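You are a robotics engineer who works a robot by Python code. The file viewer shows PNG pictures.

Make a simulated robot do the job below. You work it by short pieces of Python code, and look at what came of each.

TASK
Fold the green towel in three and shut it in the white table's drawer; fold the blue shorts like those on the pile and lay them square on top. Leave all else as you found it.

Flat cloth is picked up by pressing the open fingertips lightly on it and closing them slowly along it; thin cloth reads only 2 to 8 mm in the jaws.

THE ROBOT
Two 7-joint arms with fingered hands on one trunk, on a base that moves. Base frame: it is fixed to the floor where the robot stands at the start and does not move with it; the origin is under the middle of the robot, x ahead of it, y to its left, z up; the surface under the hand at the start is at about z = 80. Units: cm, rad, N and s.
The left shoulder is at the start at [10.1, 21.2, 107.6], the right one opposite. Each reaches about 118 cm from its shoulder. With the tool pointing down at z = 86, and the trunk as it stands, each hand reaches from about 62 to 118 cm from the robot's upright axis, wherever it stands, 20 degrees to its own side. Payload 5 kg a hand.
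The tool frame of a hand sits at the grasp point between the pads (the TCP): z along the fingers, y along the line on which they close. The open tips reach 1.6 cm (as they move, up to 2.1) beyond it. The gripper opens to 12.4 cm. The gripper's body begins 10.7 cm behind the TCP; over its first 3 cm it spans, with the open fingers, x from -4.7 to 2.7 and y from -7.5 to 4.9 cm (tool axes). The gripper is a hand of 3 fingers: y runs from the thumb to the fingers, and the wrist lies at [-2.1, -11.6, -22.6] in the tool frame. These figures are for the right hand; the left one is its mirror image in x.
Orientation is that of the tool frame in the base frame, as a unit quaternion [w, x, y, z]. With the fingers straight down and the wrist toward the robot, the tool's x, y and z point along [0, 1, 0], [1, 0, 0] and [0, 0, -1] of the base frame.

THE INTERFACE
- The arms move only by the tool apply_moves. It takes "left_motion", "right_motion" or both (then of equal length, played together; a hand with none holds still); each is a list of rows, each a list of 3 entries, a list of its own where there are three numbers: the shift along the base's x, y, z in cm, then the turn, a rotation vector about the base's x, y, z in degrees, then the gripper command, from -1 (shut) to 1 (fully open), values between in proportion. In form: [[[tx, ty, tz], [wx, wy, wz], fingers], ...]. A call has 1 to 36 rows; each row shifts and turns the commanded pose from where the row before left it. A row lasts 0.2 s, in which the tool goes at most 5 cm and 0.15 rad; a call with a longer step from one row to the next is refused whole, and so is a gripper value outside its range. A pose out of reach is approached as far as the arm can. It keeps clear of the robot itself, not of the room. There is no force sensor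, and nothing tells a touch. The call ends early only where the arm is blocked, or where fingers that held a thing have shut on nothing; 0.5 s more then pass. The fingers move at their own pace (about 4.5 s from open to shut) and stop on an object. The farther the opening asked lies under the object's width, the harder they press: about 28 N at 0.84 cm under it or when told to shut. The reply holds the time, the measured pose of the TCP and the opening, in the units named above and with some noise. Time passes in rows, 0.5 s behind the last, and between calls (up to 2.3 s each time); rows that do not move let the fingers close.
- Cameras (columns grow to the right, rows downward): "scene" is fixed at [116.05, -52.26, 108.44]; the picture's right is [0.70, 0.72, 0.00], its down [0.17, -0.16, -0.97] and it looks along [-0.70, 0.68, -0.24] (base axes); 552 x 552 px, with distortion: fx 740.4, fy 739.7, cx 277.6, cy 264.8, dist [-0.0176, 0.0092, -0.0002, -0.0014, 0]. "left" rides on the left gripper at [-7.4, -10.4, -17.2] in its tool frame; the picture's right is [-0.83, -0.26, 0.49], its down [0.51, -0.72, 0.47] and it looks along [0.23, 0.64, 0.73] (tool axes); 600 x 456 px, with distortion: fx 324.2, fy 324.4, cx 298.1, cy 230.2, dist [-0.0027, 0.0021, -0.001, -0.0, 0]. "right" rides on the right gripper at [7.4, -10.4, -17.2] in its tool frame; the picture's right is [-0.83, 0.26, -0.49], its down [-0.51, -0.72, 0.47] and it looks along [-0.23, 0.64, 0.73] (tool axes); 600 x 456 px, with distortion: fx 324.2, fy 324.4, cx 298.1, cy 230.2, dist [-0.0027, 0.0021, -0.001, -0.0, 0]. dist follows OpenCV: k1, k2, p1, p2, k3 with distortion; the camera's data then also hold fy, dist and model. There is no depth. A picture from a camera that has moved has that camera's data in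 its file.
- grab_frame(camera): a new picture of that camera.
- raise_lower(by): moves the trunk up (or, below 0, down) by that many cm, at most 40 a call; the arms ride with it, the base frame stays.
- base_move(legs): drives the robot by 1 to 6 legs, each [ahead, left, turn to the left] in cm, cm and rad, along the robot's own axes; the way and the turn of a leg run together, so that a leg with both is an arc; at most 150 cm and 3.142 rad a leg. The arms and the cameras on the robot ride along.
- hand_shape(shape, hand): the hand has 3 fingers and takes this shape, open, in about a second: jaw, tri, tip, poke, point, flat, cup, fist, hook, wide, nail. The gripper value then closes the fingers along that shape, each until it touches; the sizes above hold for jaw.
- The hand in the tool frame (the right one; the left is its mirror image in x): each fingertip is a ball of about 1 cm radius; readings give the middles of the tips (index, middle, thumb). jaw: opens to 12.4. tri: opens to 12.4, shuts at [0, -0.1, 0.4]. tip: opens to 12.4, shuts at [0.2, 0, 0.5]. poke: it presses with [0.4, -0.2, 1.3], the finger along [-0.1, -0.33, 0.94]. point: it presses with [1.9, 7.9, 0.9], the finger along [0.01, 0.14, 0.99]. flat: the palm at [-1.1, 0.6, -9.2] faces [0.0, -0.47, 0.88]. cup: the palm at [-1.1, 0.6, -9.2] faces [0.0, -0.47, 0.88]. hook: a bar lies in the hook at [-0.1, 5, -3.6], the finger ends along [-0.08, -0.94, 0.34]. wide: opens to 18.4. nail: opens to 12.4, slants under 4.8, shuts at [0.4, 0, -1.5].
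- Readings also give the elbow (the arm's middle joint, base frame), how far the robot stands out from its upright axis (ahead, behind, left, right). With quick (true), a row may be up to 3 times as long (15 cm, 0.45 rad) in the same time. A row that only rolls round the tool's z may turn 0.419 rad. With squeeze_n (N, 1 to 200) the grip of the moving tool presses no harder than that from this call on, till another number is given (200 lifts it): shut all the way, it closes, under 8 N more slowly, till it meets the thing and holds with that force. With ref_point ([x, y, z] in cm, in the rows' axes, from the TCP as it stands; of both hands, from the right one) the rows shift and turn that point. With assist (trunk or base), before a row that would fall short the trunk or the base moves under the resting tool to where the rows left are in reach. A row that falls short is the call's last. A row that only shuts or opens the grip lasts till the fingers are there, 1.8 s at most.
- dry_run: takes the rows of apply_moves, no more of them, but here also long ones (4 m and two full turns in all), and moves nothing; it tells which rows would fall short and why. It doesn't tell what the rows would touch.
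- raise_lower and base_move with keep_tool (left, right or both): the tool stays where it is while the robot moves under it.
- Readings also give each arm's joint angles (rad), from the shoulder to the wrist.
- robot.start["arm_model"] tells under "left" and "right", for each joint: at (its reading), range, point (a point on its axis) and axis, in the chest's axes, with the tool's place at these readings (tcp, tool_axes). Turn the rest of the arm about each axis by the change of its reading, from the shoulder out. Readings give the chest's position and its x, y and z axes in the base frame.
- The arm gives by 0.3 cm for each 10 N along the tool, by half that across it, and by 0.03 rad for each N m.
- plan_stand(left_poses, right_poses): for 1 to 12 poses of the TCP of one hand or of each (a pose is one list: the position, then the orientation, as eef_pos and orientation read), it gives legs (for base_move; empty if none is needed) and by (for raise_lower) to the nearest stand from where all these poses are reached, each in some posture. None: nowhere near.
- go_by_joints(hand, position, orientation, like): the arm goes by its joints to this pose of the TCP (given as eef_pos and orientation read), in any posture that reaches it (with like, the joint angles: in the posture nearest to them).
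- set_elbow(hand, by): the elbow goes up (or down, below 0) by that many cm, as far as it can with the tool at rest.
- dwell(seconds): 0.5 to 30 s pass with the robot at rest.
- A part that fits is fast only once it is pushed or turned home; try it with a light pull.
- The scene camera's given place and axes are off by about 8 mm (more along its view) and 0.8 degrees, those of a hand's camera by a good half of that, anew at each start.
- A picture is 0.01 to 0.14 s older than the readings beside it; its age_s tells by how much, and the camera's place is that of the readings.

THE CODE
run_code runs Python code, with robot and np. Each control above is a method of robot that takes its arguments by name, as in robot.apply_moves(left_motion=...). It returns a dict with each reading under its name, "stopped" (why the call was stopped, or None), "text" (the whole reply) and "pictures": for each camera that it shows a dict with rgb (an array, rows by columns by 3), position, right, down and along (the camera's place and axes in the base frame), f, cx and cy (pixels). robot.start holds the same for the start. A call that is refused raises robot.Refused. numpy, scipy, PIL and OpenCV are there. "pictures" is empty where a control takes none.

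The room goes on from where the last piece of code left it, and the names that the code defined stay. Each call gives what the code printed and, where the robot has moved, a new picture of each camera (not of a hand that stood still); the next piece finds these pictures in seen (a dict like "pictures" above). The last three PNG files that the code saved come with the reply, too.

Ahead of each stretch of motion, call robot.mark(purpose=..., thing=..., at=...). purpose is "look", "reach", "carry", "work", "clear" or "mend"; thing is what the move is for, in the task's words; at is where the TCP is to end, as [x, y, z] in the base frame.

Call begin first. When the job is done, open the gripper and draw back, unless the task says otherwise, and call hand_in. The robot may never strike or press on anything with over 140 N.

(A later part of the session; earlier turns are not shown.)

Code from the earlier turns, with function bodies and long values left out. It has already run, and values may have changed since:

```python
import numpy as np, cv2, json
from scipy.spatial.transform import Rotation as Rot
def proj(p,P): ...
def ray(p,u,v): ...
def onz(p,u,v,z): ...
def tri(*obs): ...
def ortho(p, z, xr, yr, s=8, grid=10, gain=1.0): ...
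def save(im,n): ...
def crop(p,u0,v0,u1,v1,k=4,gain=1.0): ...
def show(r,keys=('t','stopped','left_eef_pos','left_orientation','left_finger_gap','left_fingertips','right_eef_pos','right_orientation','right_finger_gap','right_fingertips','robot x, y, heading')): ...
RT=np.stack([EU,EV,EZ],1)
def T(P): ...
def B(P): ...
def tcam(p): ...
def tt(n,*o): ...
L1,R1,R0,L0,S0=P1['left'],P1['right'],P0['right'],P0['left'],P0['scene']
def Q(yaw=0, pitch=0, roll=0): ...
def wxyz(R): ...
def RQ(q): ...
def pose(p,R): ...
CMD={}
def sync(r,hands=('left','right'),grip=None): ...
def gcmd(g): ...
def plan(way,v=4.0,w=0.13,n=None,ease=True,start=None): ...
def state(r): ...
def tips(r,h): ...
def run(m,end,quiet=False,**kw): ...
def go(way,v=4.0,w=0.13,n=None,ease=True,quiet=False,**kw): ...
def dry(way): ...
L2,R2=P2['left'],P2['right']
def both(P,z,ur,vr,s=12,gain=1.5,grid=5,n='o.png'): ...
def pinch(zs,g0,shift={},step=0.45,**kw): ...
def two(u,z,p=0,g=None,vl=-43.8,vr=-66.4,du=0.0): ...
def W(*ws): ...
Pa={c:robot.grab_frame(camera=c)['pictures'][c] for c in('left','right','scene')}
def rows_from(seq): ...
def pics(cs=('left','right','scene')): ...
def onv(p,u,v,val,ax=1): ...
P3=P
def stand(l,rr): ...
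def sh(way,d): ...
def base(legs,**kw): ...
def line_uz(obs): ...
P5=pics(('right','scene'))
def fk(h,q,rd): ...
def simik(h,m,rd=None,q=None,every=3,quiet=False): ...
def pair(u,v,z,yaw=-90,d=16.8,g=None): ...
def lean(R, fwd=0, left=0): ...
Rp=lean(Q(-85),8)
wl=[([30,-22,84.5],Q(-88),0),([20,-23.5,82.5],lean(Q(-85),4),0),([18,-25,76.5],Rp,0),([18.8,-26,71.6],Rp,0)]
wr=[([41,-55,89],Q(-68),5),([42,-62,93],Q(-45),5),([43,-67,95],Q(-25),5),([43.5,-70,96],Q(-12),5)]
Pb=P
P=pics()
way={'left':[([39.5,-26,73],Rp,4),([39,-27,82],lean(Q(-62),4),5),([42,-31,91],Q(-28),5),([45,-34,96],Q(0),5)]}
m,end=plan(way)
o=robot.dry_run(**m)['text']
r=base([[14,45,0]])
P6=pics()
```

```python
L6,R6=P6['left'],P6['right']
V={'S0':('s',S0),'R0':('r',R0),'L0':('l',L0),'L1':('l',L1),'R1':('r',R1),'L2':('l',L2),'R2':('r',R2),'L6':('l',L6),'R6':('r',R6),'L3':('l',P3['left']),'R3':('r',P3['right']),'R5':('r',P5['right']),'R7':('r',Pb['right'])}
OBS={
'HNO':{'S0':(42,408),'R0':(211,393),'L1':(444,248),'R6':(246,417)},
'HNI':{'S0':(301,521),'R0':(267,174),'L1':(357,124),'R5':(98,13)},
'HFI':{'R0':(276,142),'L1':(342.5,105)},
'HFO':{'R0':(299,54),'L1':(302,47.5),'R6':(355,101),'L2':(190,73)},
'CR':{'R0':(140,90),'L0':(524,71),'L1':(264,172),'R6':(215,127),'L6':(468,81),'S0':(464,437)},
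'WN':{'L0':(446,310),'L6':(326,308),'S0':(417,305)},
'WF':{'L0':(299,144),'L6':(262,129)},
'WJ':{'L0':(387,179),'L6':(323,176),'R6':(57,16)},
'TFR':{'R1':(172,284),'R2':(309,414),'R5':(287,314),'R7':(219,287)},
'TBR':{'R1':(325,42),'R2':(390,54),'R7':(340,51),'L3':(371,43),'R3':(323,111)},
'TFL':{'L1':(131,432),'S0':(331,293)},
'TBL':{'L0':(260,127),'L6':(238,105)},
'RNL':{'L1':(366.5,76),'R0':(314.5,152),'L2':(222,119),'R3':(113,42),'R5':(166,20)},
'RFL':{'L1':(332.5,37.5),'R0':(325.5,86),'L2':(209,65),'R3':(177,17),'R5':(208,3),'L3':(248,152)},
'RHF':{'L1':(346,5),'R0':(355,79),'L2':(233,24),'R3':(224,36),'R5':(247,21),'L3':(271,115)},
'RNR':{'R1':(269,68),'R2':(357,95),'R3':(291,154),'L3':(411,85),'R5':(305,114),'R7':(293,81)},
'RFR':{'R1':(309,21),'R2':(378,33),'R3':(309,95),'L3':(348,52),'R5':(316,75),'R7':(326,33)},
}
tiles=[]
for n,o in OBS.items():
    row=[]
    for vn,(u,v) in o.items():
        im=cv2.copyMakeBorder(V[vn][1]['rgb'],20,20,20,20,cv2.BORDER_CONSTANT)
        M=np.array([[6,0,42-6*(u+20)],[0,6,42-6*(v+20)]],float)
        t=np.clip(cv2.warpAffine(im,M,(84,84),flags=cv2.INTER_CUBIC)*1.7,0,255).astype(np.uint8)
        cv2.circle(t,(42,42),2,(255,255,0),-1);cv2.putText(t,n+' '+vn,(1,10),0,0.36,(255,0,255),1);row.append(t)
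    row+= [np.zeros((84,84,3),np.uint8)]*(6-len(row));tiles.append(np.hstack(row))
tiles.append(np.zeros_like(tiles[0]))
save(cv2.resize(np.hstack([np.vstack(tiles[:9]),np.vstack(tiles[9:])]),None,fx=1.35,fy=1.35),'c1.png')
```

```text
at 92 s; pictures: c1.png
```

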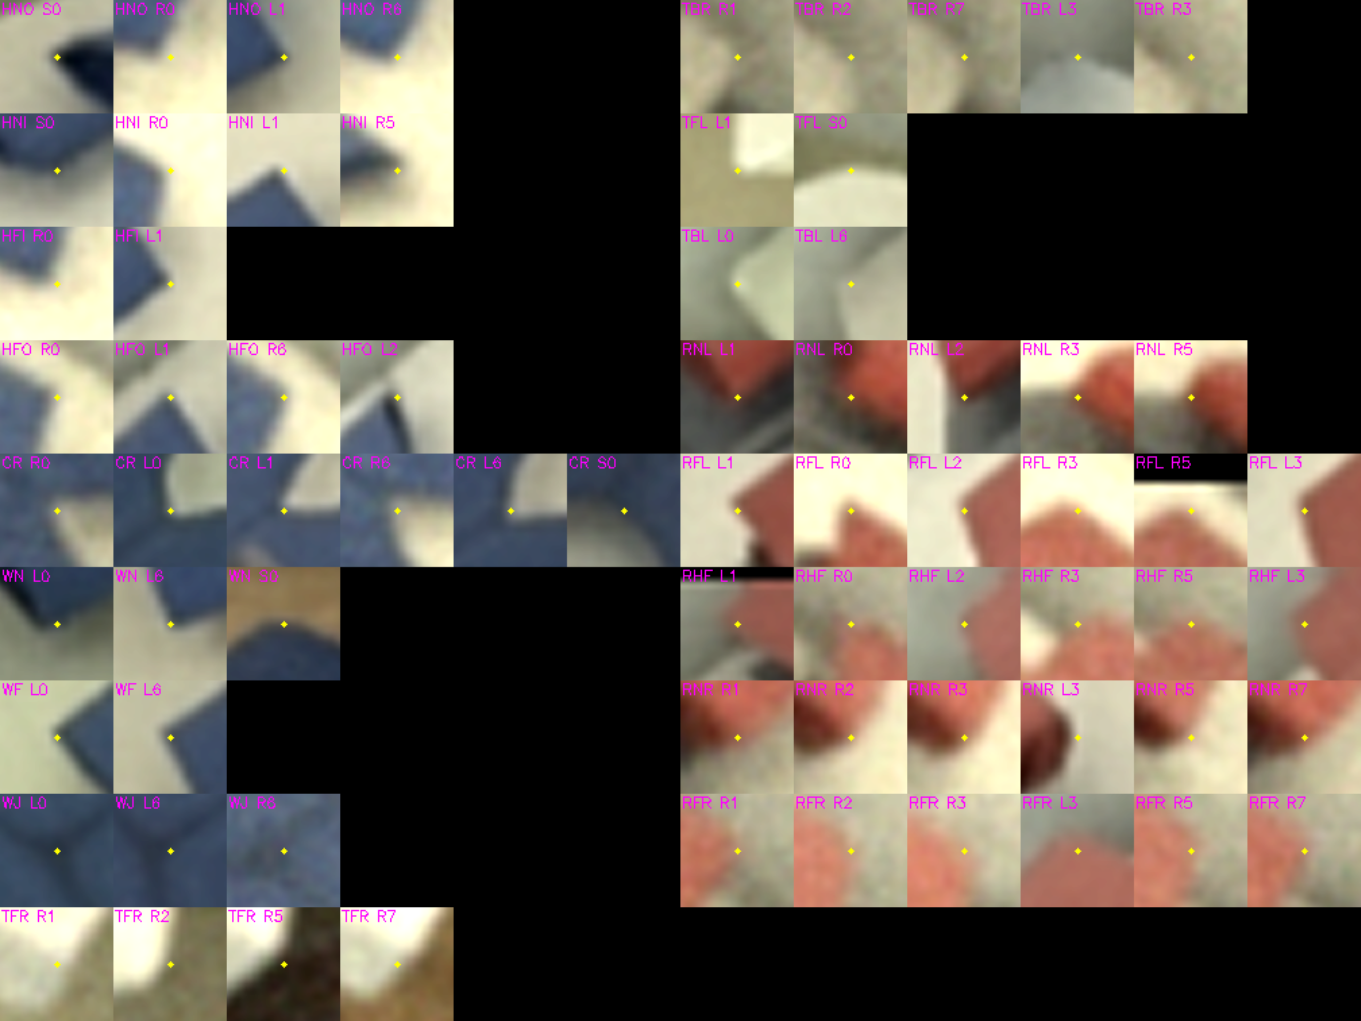

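```python
from scipy.optimize import least_squares
OBS['TFR']={'R1':(171,283),'R2':(308,415),'R5':(287,312),'R7':(219,286)}
OBS['TBR']={'R1':(324,42),'R2':(389.5,54),'R7':(339.5,51),'L3':(371,43.5),'R3':(322.5,111)}
OBS['HNO']['R0']=(210,393);OBS['HFI']['R0']=(275,142);OBS['HNI']['R0']=(266.3,174);OBS['WN']['L0']=(444.6,310.3);OBS['TBL']['L6']=(236.7,105);OBS['WF']['L6']=(261.2,128.6)
del OBS['CR']['S0']
def corr(p,x):
    q=dict(p);A=np.stack([p['right'],p['down'],p['along']],1).astype(float)
    q['position']=np.asarray(p['position'])+A@x[:3]
    A2=A@Rot.from_rotvec(np.radians(x[3:6])).as_matrix()
    q['right'],q['down'],q['along']=A2[:,0],A2[:,1],A2[:,2];return q
names=list(OBS);vn=list(V);TV={k:tcam(V[k][1]) for k in V}
X0=np.array([onz(TV[list(o)[0]],*o[list(o)[0]],82.5 if n[0]=='R' else 80) for n,o in OBS.items()])
zpri={n:(79.85,0.2) for n in names if n[0]=='T'};zpri.update({n:(80.5,0.3) for n in names if n[0] in'HWC'})
ftip=[('l',tcam(Pa['left']),np.array([69.89,-44.61,81.96]),(295,255.5)),('r',tcam(Pa['right']),np.array([69.91,-65.63,82.06]),(302.5,250)),('s',tcam(Pa['scene']),np.array([62.92,-43.8,83.4]),(8.8,460.8))]
def res(x):
    c={'l':x[:6],'r':x[6:12],'s':x[12:18]};pv=x[18:18+6*len(vn)].reshape(-1,6);X=x[18+6*len(vn):].reshape(-1,3)
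    e=[x[:12]/0.45,x[12:18]/0.9,(pv/np.array([.15]*3+[.15]*3)).ravel()]
    cam={k:corr(TV[k],c[V[k][0]]+pv[i]) for i,k in enumerate(vn)}
    for j,n in enumerate(names):
        for k,uv in OBS[n].items(): e.append((proj(cam[k],X[j])-uv)/(1.6 if n in('RNR','RFR','RNL','TFR') else 1.0))
        if n in zpri: e.append([(X[j,2]-zpri[n][0])/zpri[n][1]])
    for k,p,Xp,uv in ftip: e.append((proj(corr(p,c[k]),Xp)-uv)/2.0)
    return np.concatenate(e)
sol=least_squares(res,np.r_[np.zeros(18+6*len(vn)),X0.ravel()],loss='soft_l1')
x=sol.x;CAL={'left':x[:6],'right':x[6:12],'scene':x[12:18]}
print({k:v.round(2) for k,v in CAL.items()},np.sqrt(np.mean(sol.fun**2)))
PT=dict(zip(names,x[18+6*len(vn):].reshape(-1,3)))
for n in names:print(n,PT[n].round(1))
def cc(P,c): return corr(tcam(P[c]),CAL[c])
def both(P,z,ur,vr,s=12,gain=1.5,grid=5,n='o.png',cs=('left','right')):
    save(np.hstack([ortho(cc(P,c),z,ur,vr,s=s,gain=gain,grid=grid) for c in cs]),n)
both(P6,80.5,(45,125),(-50,25),s=9,gain=1.6)
both(P3,82.5,(80,125),(-78,-32),s=14,gain=1.6,n='o2.png')
```

```text
{'left': array([-0.13, -0.03, -0.02,  0.5 ,  0.15,  0.24]), 'right': array([-0.19,  0.08, -0.63,  0.01, -0.52, -0.17]), 'scene': array([ 0.49,  0.21,  1.22,  0.55, -0.38, -0.02])} 0.5726976271490801
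HNO [ 52.1 -33.6  80.8]
HNI [ 80.3 -33.9  80.3]
HFI [ 87.1 -33.9  80.5]
HFO [116.  -34.2  80.5]
CR [ 84.3 -15.   80.1]
WN [64.9 14.3 81.2]
WF [104.4  13.9  80.6]
WJ [84.4  7.9 80.5]
TFR [ 49.2 -71.6  79.9]
TBR [119.4 -72.   79.9]
TFL [49.8 17.6 79.8]
TBL [119.9  17.6  79.9]
RNL [ 87.6 -40.   82.2]
RFL [106.2 -40.1  82.7]
RHF [115.6 -47.   82.4]
RNR [ 89.4 -66.5  82.4]
RFR [117.2 -66.9  82.1]
at 92 s; pictures: o.png, o2.png
```

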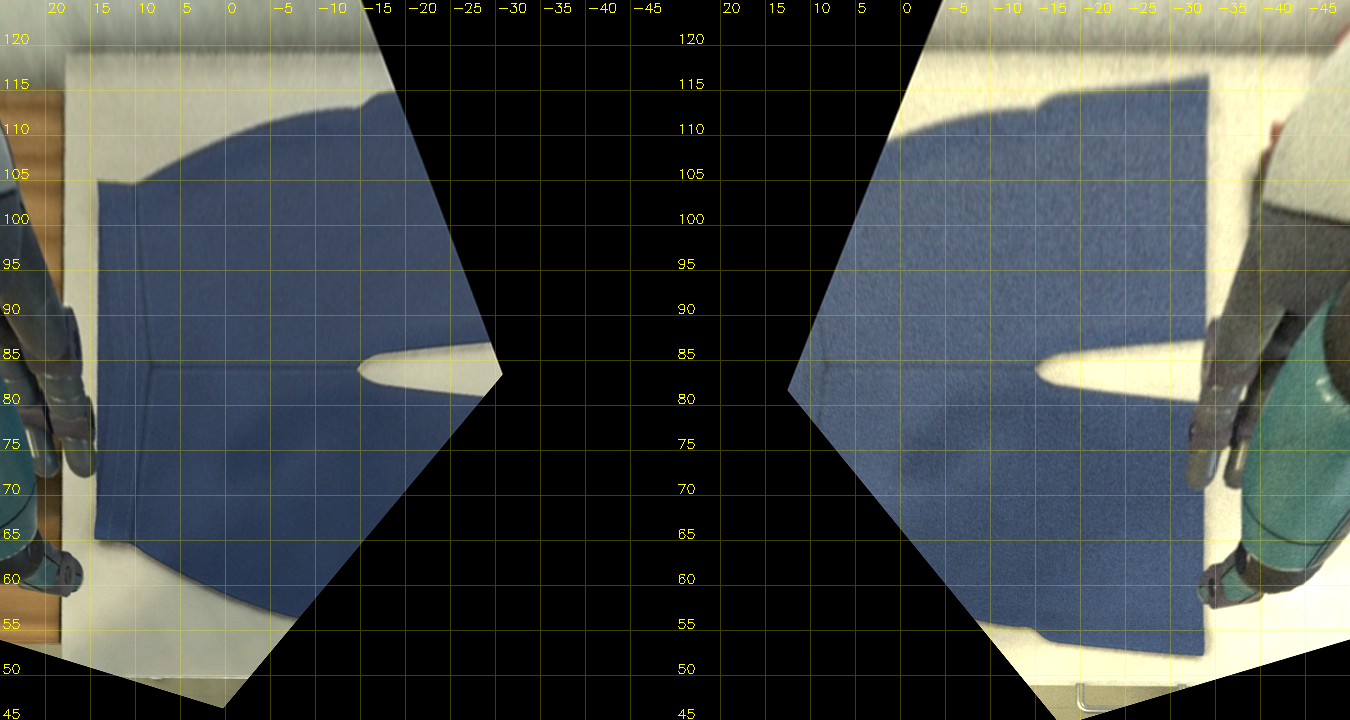

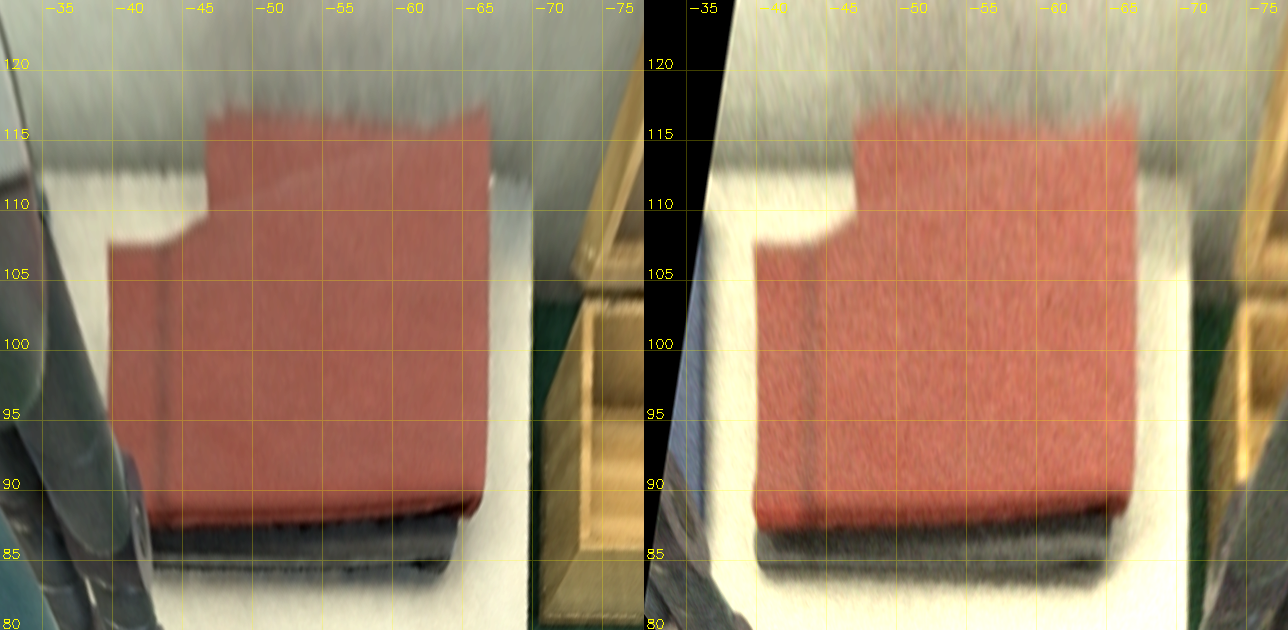

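```python
way={'left':[([67.3,11.1,87],Q(0),4.4),([68.4,11.0,83.5],Q(0),4.4),([68.4,11.0,81.9],Q(0),4.4)],
     'right':[([56.2,-30.2,87],Q(0),4.4),([55.9,-30.4,83.7],Q(0),4.4),([55.9,-30.4,82.1],Q(0),4.4)]}
r=go(way,v=3.0);print(r['left_fingertips'],r['right_fingertips'])
P=pics()
save(np.hstack([crop(P['left'],200,200,400,420,3,1.9),crop(P['right'],200,200,400,420,3,1.9)]),'c1.png')
```

```text
t 94.0 stopped None base [-16.88  -9.84] 0.176 chest [ -8.39  -9.57 108.72]
  left [68.33 10.84 82.01] err [-0.07 -0.16  0.11] rot err [ 0.2 -0.   0. ] gap 4.39 tips [[71.51, 9.94, 81.53], [71.53, 12.42, 81.53], [64.98, 10.88, 81.56]] elbow [ 26.95  45.58 103.82]
  right [ 55.86 -30.59  82.18] err [-0.04 -0.19  0.08] rot err [ 0.2 -0.3 -0.1] gap 4.51 tips [[59.0, -29.78, 81.85], [59.05, -32.19, 81.63], [52.53, -30.6, 81.87]] elbow [ 20.96 -69.58 112.89]
[[-0.9, 3.18, 0.48], [1.58, 3.2, 0.49], [0.04, -3.35, 0.45]] [[0.82, 3.14, 0.35], [-1.59, 3.19, 0.56], [-0.02, -3.33, 0.29]]
at 94 s; pictures: scene, right, left, c1.png
```

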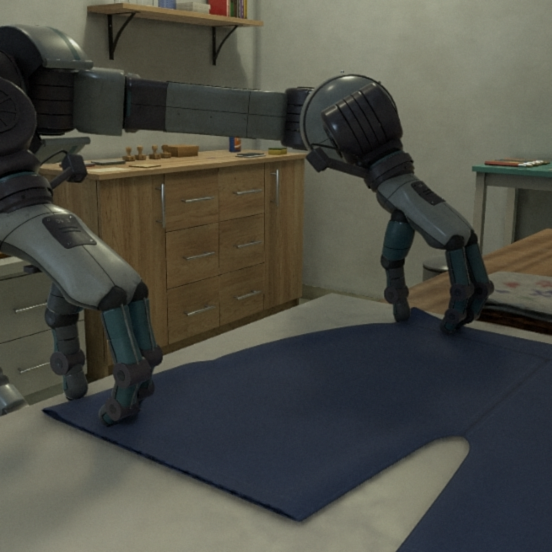

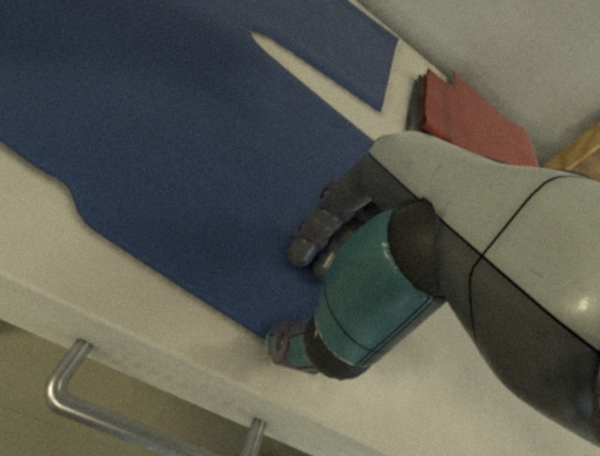

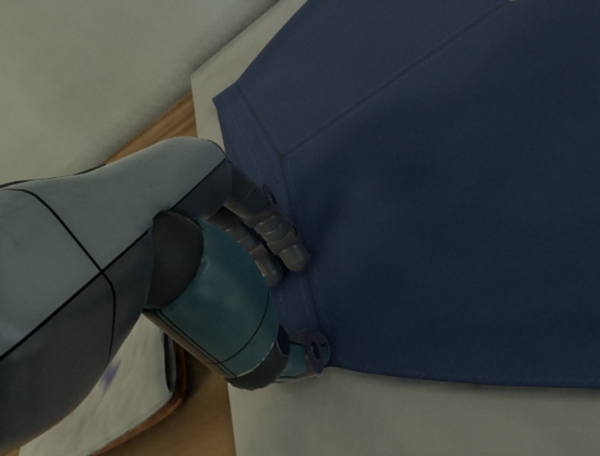

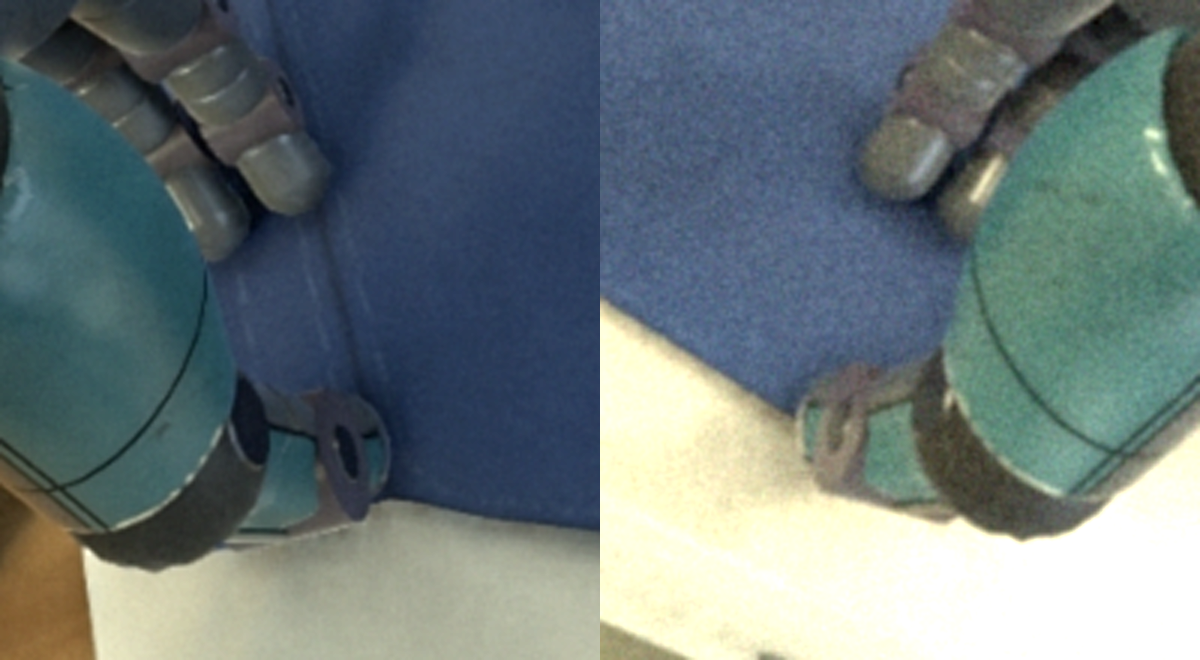

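```python
robot.mark(purpose='work',thing='blue shorts, leg onto leg',at=[float(x) for x in B([102.5,-30.4,83.5])])
r=pinch({'left':81.7,'right':81.88},4.4);print(r['left_fingertips'],r['right_fingertips'])
P=pics()
both(P,80.5,(45,125),(-50,25),s=9,gain=1.6)
```

```text
t 96.7 stopped None base [-16.88  -9.84] 0.176 chest [ -8.37  -9.56 108.71]
  left [68.35 10.85 81.8 ] err [-0.05 -0.15  0.1 ] rot err [0.2 0.1 0. ] gap 0.49 tips [[69.28, 9.92, 81.48], [68.96, 12.35, 81.65], [68.17, 10.87, 81.77]] elbow [ 26.85  45.6  103.71]
  right [ 55.87 -30.52  82.  ] err [-0.03 -0.12  0.12] rot err [ 0.2 -0.1 -0.1] gap 0.59 tips [[56.82, -29.55, 81.71], [56.68, -32.15, 81.66], [55.75, -30.57, 82.13]] elbow [ 20.98 -69.47 112.8 ]
[[-0.93, 0.93, 0.31], [1.5, 0.61, 0.15], [0.02, -0.18, 0.03]] [[0.98, 0.95, 0.3], [-1.62, 0.81, 0.33], [-0.04, -0.12, -0.13]]
at 97 s; pictures: scene, right, left, o.png
```

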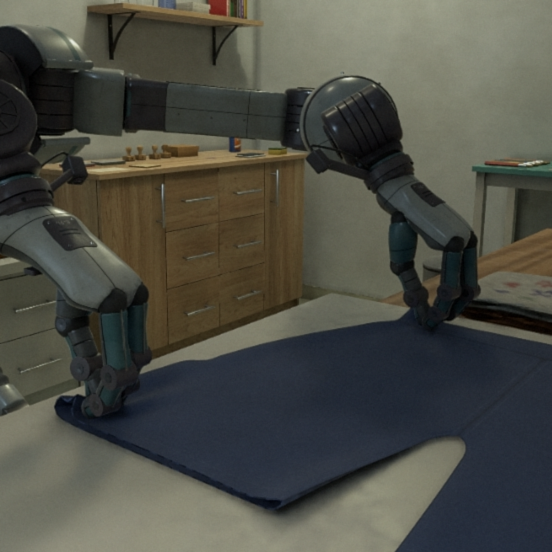

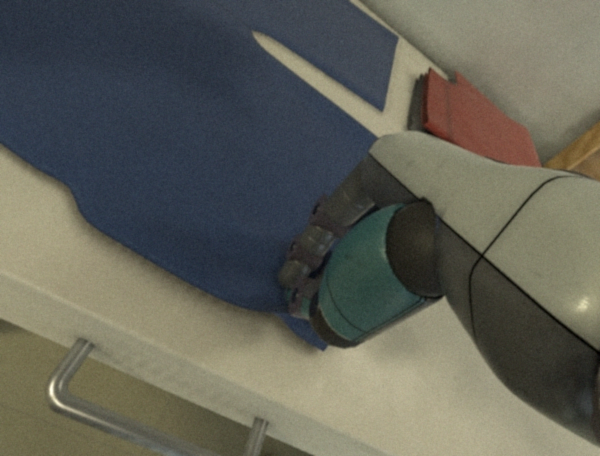

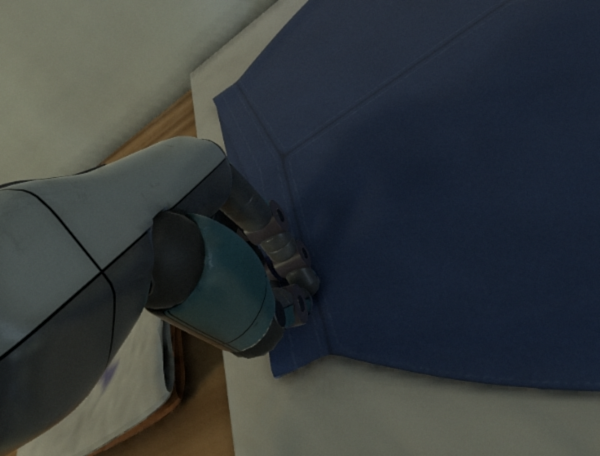

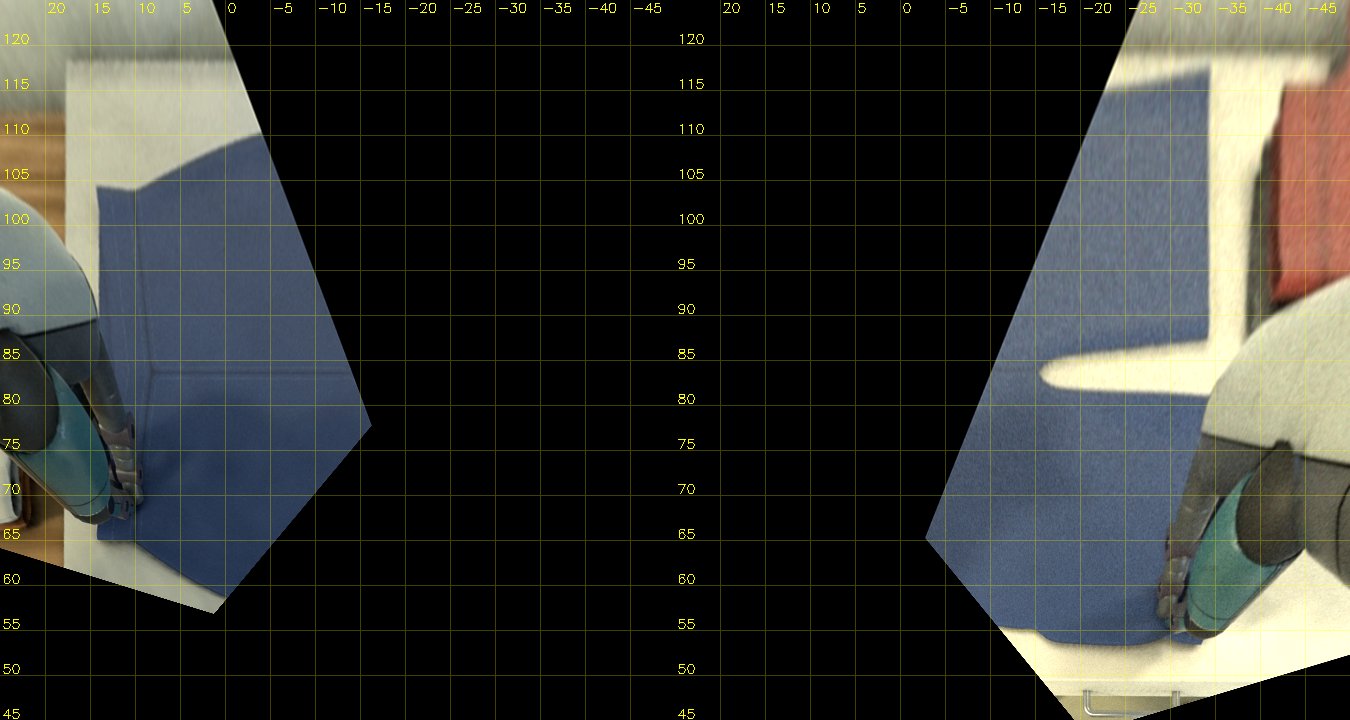

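```python
save(np.vstack([np.hstack([crop(P['left'],200,200,400,400,3,2.2),crop(P['right'],200,200,400,400,3,2.2)]),np.hstack([crop(P['scene'],370,260,490,360,5,2.4),crop(P['scene'],40,345,160,445,5,2.4)])]),'c1.png')
save(crop(P['scene'],180,400,480,552,4,2.4),'c2.png')
```

```text
at 97 s; pictures: c1.png, c2.png
```

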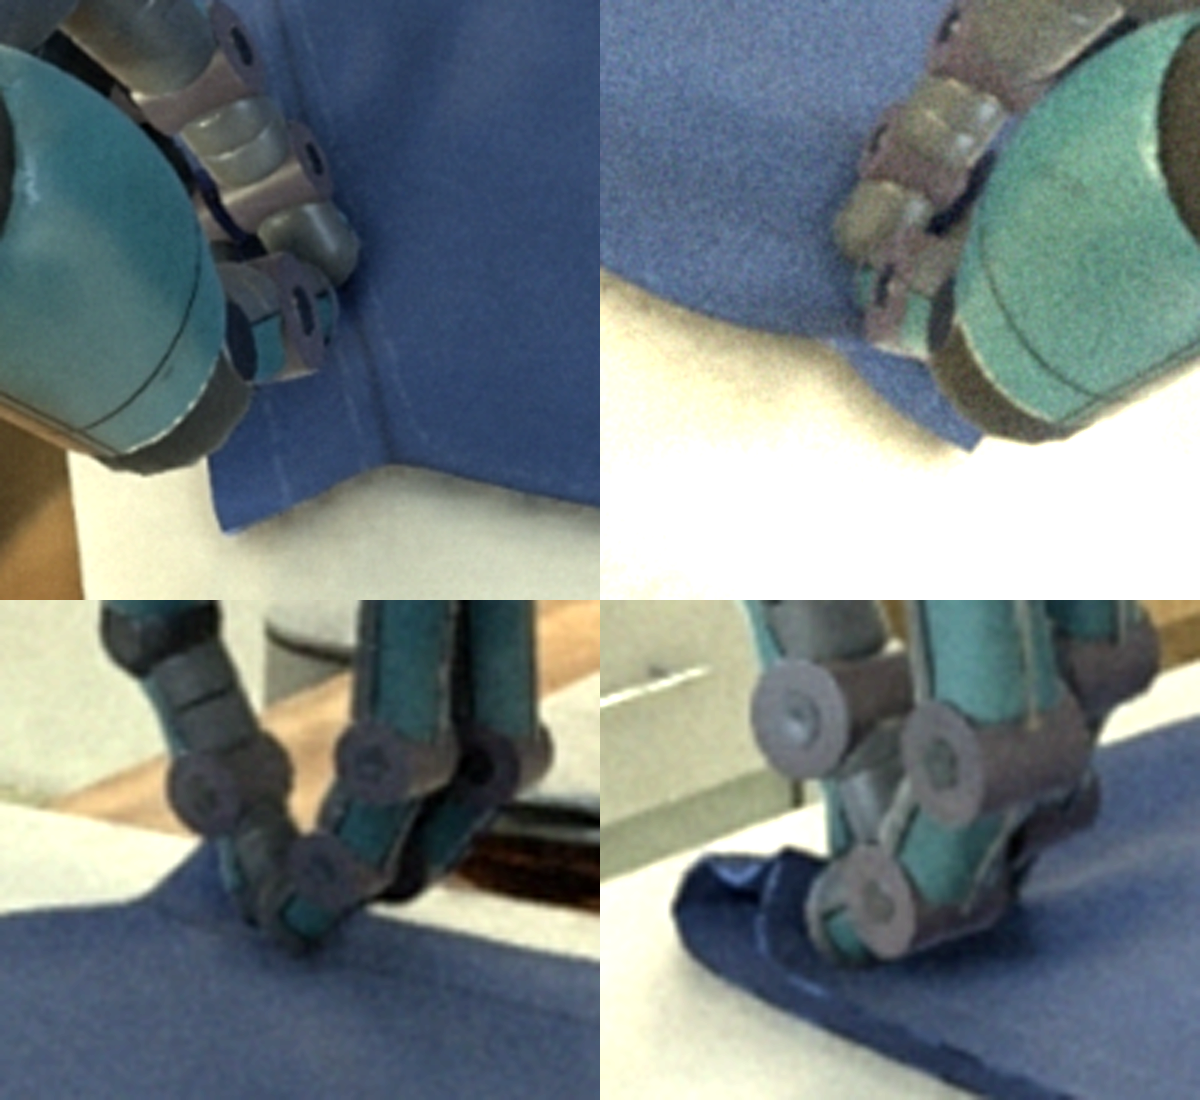

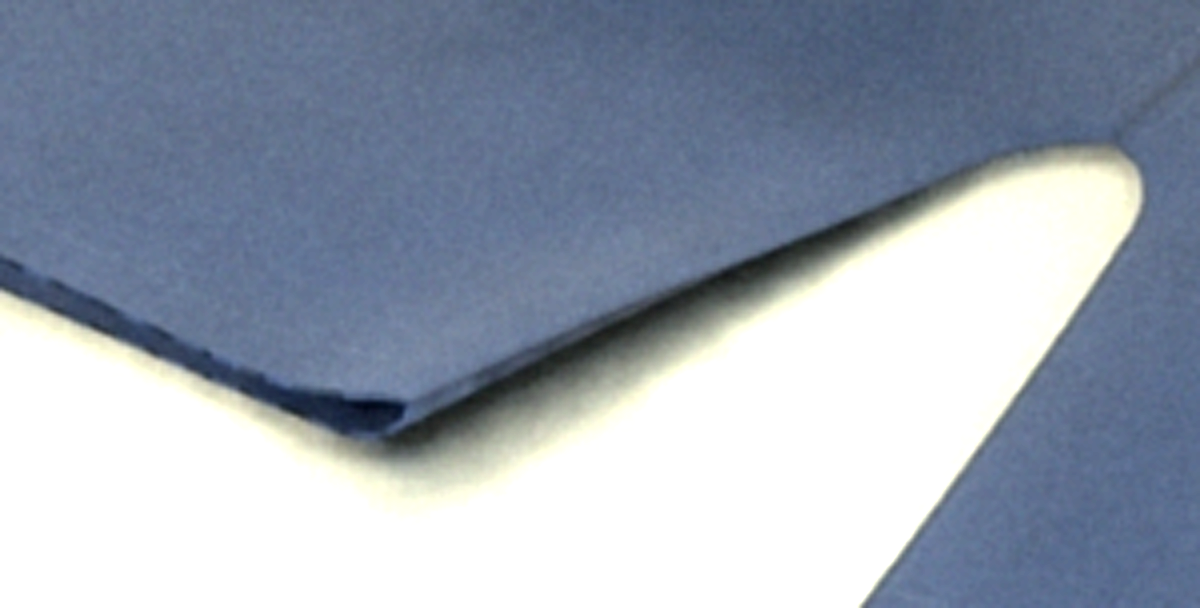

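```python
robot.mark(purpose='mend',thing='blue shorts, waist corner',at=[float(x) for x in B([67.8,11,81.5])])
seq={'left':[([68.3,11,82.6],Q(0),1.5),([68.1,11,83.2],Q(0),4.8),([68.0,11,83.4],Q(0,1),4.8),([67.9,11,83.5],Q(0,2),4.8),([67.8,11,83.5],Q(0,2),4.8),([67.8,11,83.4],Q(0,2),4.8),([67.8,11,83.2],Q(0,2),4.8),([67.8,11,82.9],Q(0,2),4.8),([67.8,11,82.5],Q(0,2),4.8),([67.8,11,81.9],Q(0,2),4.8),([67.8,11,81.35],Q(0,2),4.8)]}
seq['right']=[([55.9,-30.4,z],Q(0),0) for z in np.linspace(82.1,84.6,11)]
r=run(*rows_from(seq));print(r['left_fingertips'],r['right_fingertips'])
P=pics()
save(np.vstack([np.hstack([crop(P['left'],200,200,400,400,3,2.2),crop(P['right'],200,200,400,400,3,2.2)]),np.hstack([crop(P['scene'],370,260,490,360,5,2.4),crop(P['scene'],40,325,160,425,5,2.4)])]),'c1.png')
```

```text
t 99.3 stopped None base [-16.88  -9.84] 0.176 chest [ -8.42  -9.59 108.75]
  left [67.73 10.82 81.76] err [-0.07 -0.18  0.41] rot err [-0.1 -0.   0. ] gap 4.67 tips [[71.19, 10.03, 81.37], [71.07, 12.33, 81.34], [64.27, 10.82, 81.4]] elbow [ 26.15  46.22 103.51]
  right [ 55.76 -30.53  84.66] err [-0.14 -0.13  0.06] rot err [ 0.2 -0.1 -0.1] gap 0.49 tips [[56.86, -29.71, 84.22], [56.56, -32.15, 84.32], [55.66, -30.6, 84.8]] elbow [ 20.66 -69.64 113.69]
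[[-0.79, 3.44, 0.51], [1.51, 3.32, 0.54], [0.0, -3.47, 0.24]] [[0.82, 1.1, 0.45], [-1.62, 0.81, 0.33], [-0.07, -0.1, -0.14]]
at 99 s; pictures: scene, right, left, c1.png
```

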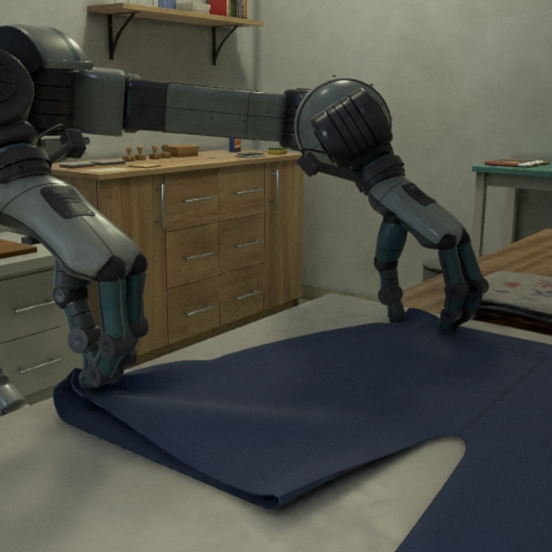

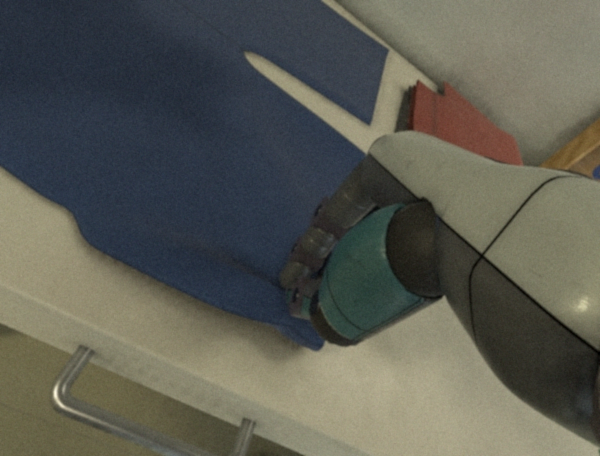

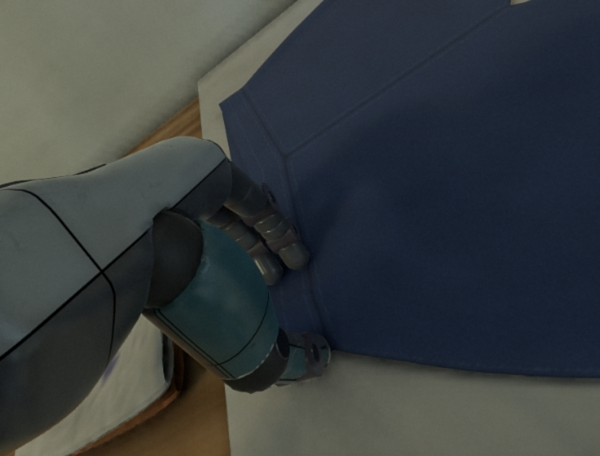

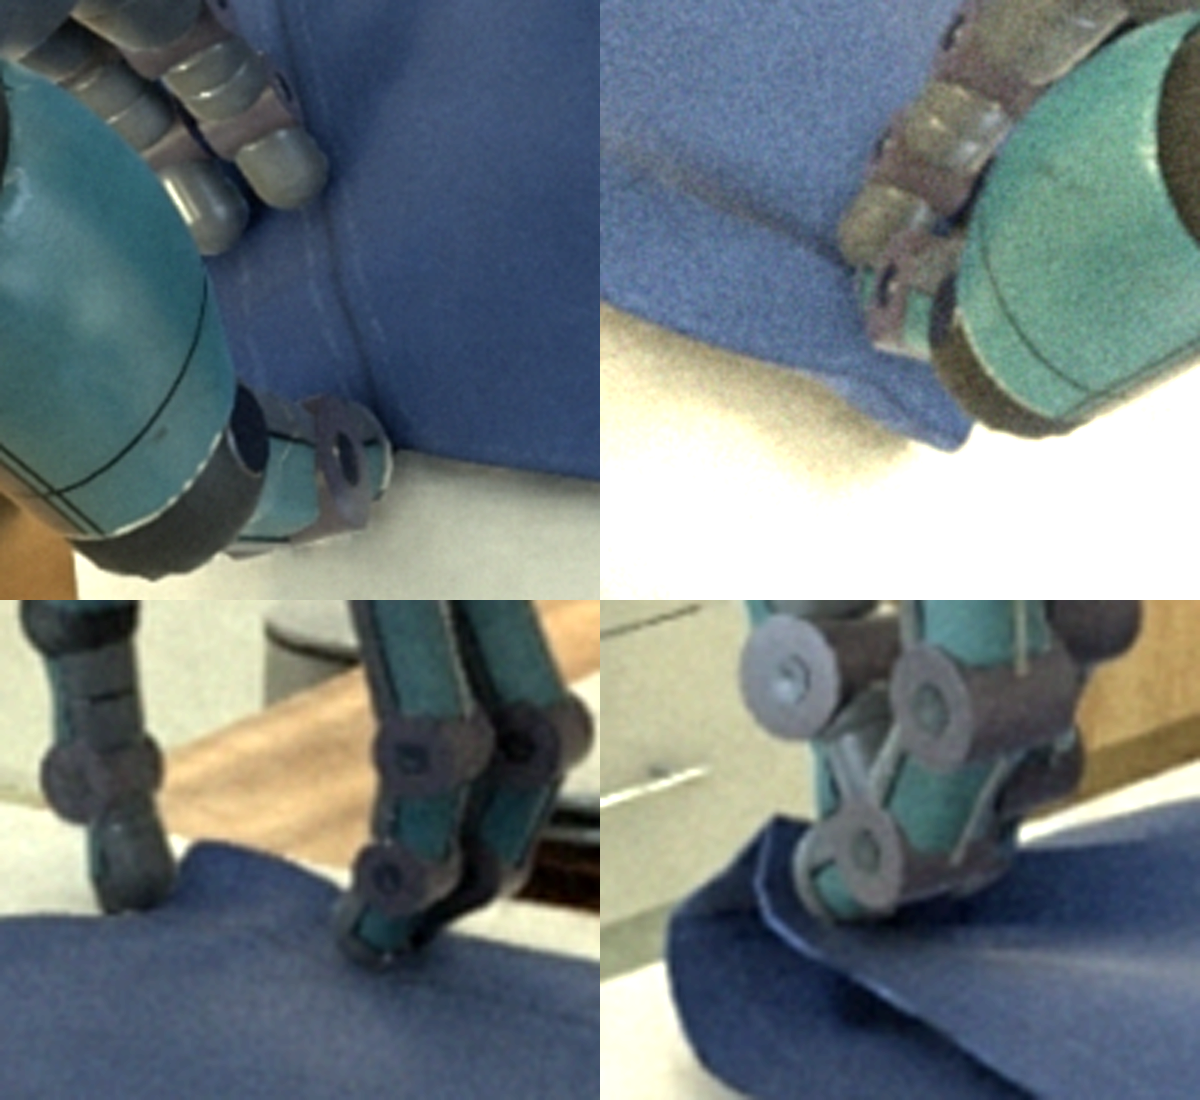

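```python
def pinch2(spec,g0,gend=0.6,step=0.45,**kw):
    # spec: hand -> (z, side); side=+1: fingers stay put, -1: thumb stays put, 0: symmetric
    gs=list(np.arange(g0-step,1.3,-step));ge=gs+list(np.linspace(gs[-1],gend,4)[1:]);gs=gs+[0,0,0]
    seq={}
    for h,(z,side) in spec.items():
        y=CMD[h]['R'].apply([0,1,0])@RT;y[2]=0;y/=np.linalg.norm(y);p=CMD[h]['p'].copy();z0=p[2]
        seq[h]=[]
        for i,(g,e) in enumerate(zip(gs,ge)):
            q=p+side*y*(g0-e)/2;q[2]=z0+(z-z0)*min(1,(i+1)/(len(gs)-3))
            seq[h].append((q,CMD[h]['R'],g))
    return run(*rows_from(seq),**kw)
r=pinch2({'left':(81.3,1)},4.75);print(r['left_fingertips'])
P=pics()
save(np.hstack([crop(P['left'],200,200,400,400,3,2.2),crop(P['scene'],370,250,490,370,5,2.4)]),'c1.png')
```

```text
t 101.9 stopped None base [-16.88  -9.84] 0.176 chest [ -8.44  -9.6  108.75]
  left [69.71 10.81 81.7 ] err [-0.17 -0.19  0.4 ] rot err [-0.1 -0.2 -0.1] gap 1.14 tips [[71.07, 10.07, 81.38], [71.08, 12.29, 81.47], [69.0, 10.56, 81.56]] elbow [ 27.    45.38 103.19]
  right [ 55.74 -30.54  84.66] err [-0.16 -0.14  0.06] rot err [ 0.2 -0.1 -0.1] gap 0.49 tips [[56.85, -29.72, 84.22], [56.55, -32.16, 84.32], [55.64, -30.61, 84.8]] elbow [ 20.66 -69.64 113.69]
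[[-0.74, 1.35, 0.37], [1.48, 1.36, 0.28], [-0.25, -0.71, 0.11]]
at 102 s; pictures: scene, left, c1.png
```

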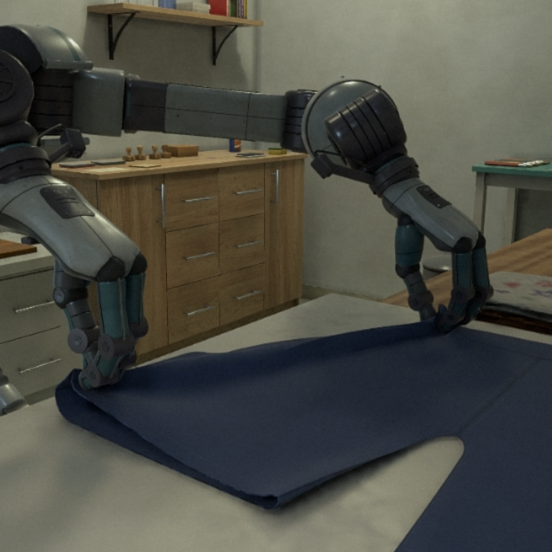

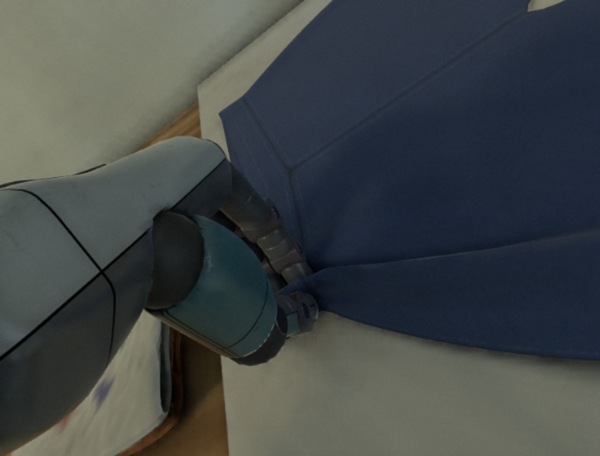

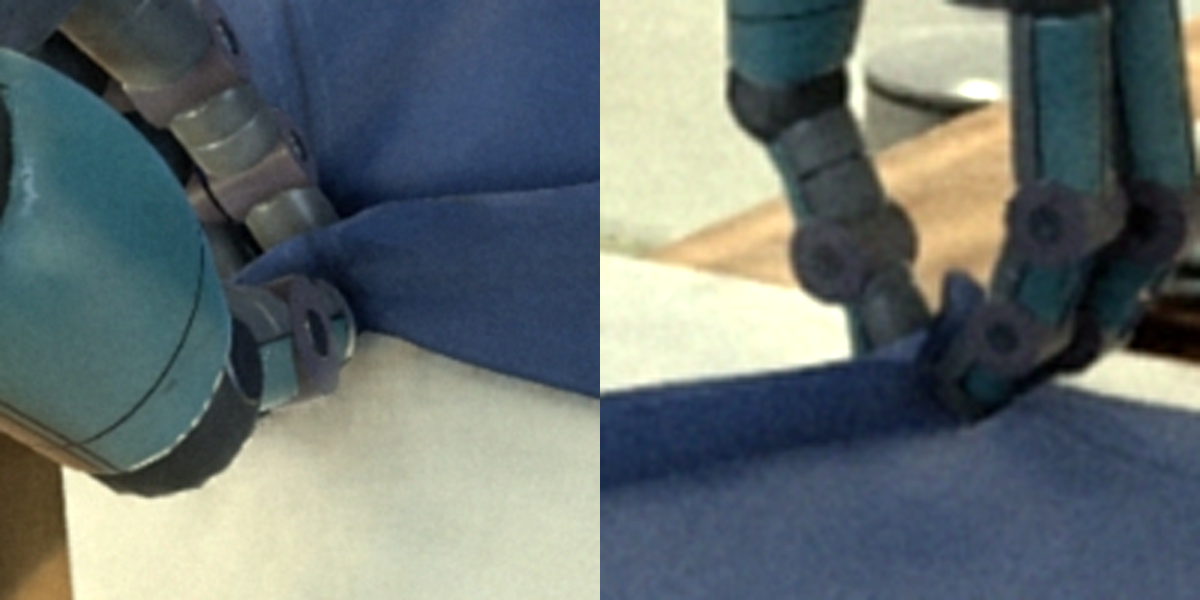

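```python
robot.mark(purpose='mend',thing='blue shorts, hem corner',at=[float(x) for x in B([57.5,-30.4,81.6])])
sq=[([55.9,-30.4,83.6],Q(0),0),([55.9,-30.4,82.5],Q(0),0),([55.9,-30.4,81.9],Q(0),0)]
sq+=[([55.9,-30.4,81.92],Q(0),g) for g in(1.3,1.85,2.4,2.95,3.5,4.0,4.4)]
sq+=[([55.6,-30.4,81.9],Q(0,1),4.85),([55.4,-30.4,81.8],Q(0,2),4.85),([55.35,-30.4,81.55],Q(0,2),4.85)]
r=run(*rows_from({'right':sq}));print(r['right_fingertips'])
P=pics()
save(np.hstack([crop(P['right'],200,200,400,400,3,2.2),crop(P['scene'],30,335,150,455,5,2.4)]),'c1.png')
```

```text
t 105.8 stopped None base [-16.88  -9.84] 0.176 chest [ -8.47  -9.57 108.61]
  left [69.76 10.88 81.73] err [-0.11 -0.12  0.43] rot err [-0.1 -0.3  0.1] gap 0.87 tips [[71.21, 10.04, 81.3], [70.93, 12.57, 81.49], [68.99, 10.63, 81.56]] elbow [ 27.11  45.35 103.1 ]
  right [ 55.28 -30.59  82.04] err [-0.07 -0.19  0.49] rot err [-0.   0.  -0.1] gap 4.95 tips [[58.68, -29.8, 81.7], [58.74, -32.02, 81.65], [51.87, -30.6, 81.58]] elbow [ 20.5 -69.9 112.6]
[[0.79, 3.38, 0.46], [-1.43, 3.45, 0.51], [-0.02, -3.42, 0.34]]
at 106 s; pictures: scene, right, c1.png
```

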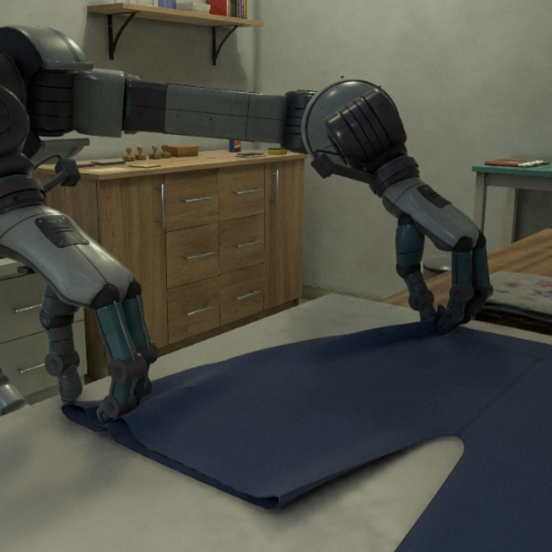

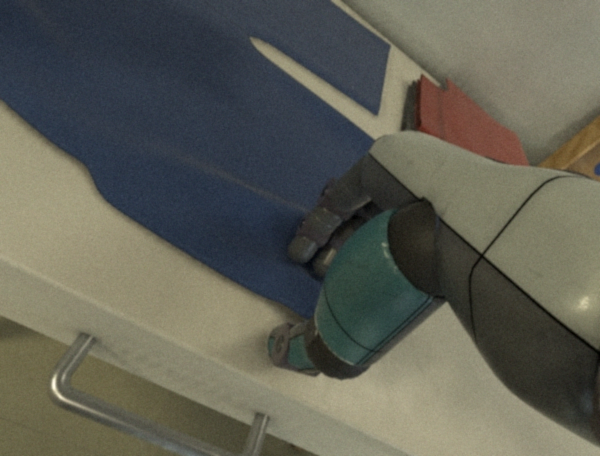

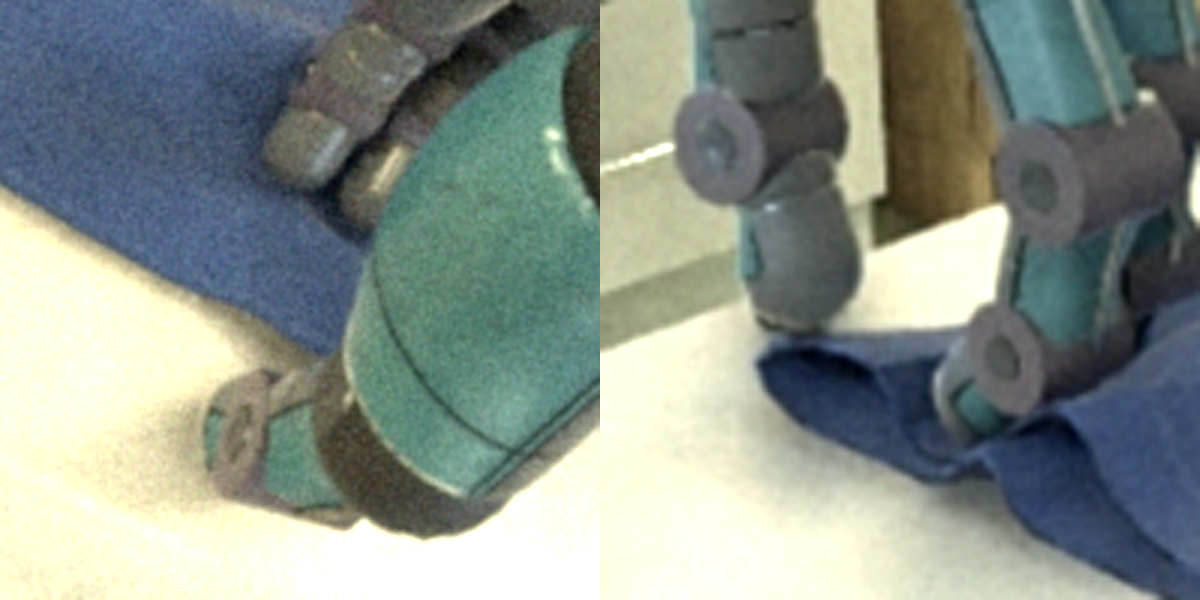

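```python
r=pinch2({'right':(81.55,1)},4.85);print(r['right_fingertips'])
P=pics()
save(np.hstack([crop(P['right'],200,200,400,400,3,2.2),crop(P['scene'],30,335,150,455,5,2.4)]),'c1.png')
both(P,80.5,(45,125),(-50,25),s=9,gain=1.6)
```

```text
t 108.4 stopped None base [-16.88  -9.84] 0.176 chest [ -8.49  -9.56 108.61]
  left [69.75 10.89 81.73] err [-0.12 -0.11  0.43] rot err [-0.1 -0.3  0.1] gap 0.85 tips [[71.2, 10.04, 81.3], [70.92, 12.57, 81.49], [68.98, 10.63, 81.56]] elbow [ 27.11  45.35 103.1 ]
  right [ 57.31 -30.58  81.97] err [-0.16 -0.18  0.42] rot err [ 0.1 -0.1 -0.1] gap 0.88 tips [[58.54, -29.82, 81.73], [58.31, -32.08, 81.82], [56.67, -30.38, 81.94]] elbow [ 21.42 -69.28 112.4 ]
[[0.76, 1.22, 0.29], [-1.5, 1.0, 0.18], [0.2, -0.64, 0.01]]
at 108 s; pictures: scene, right, c1.png, o.png
```

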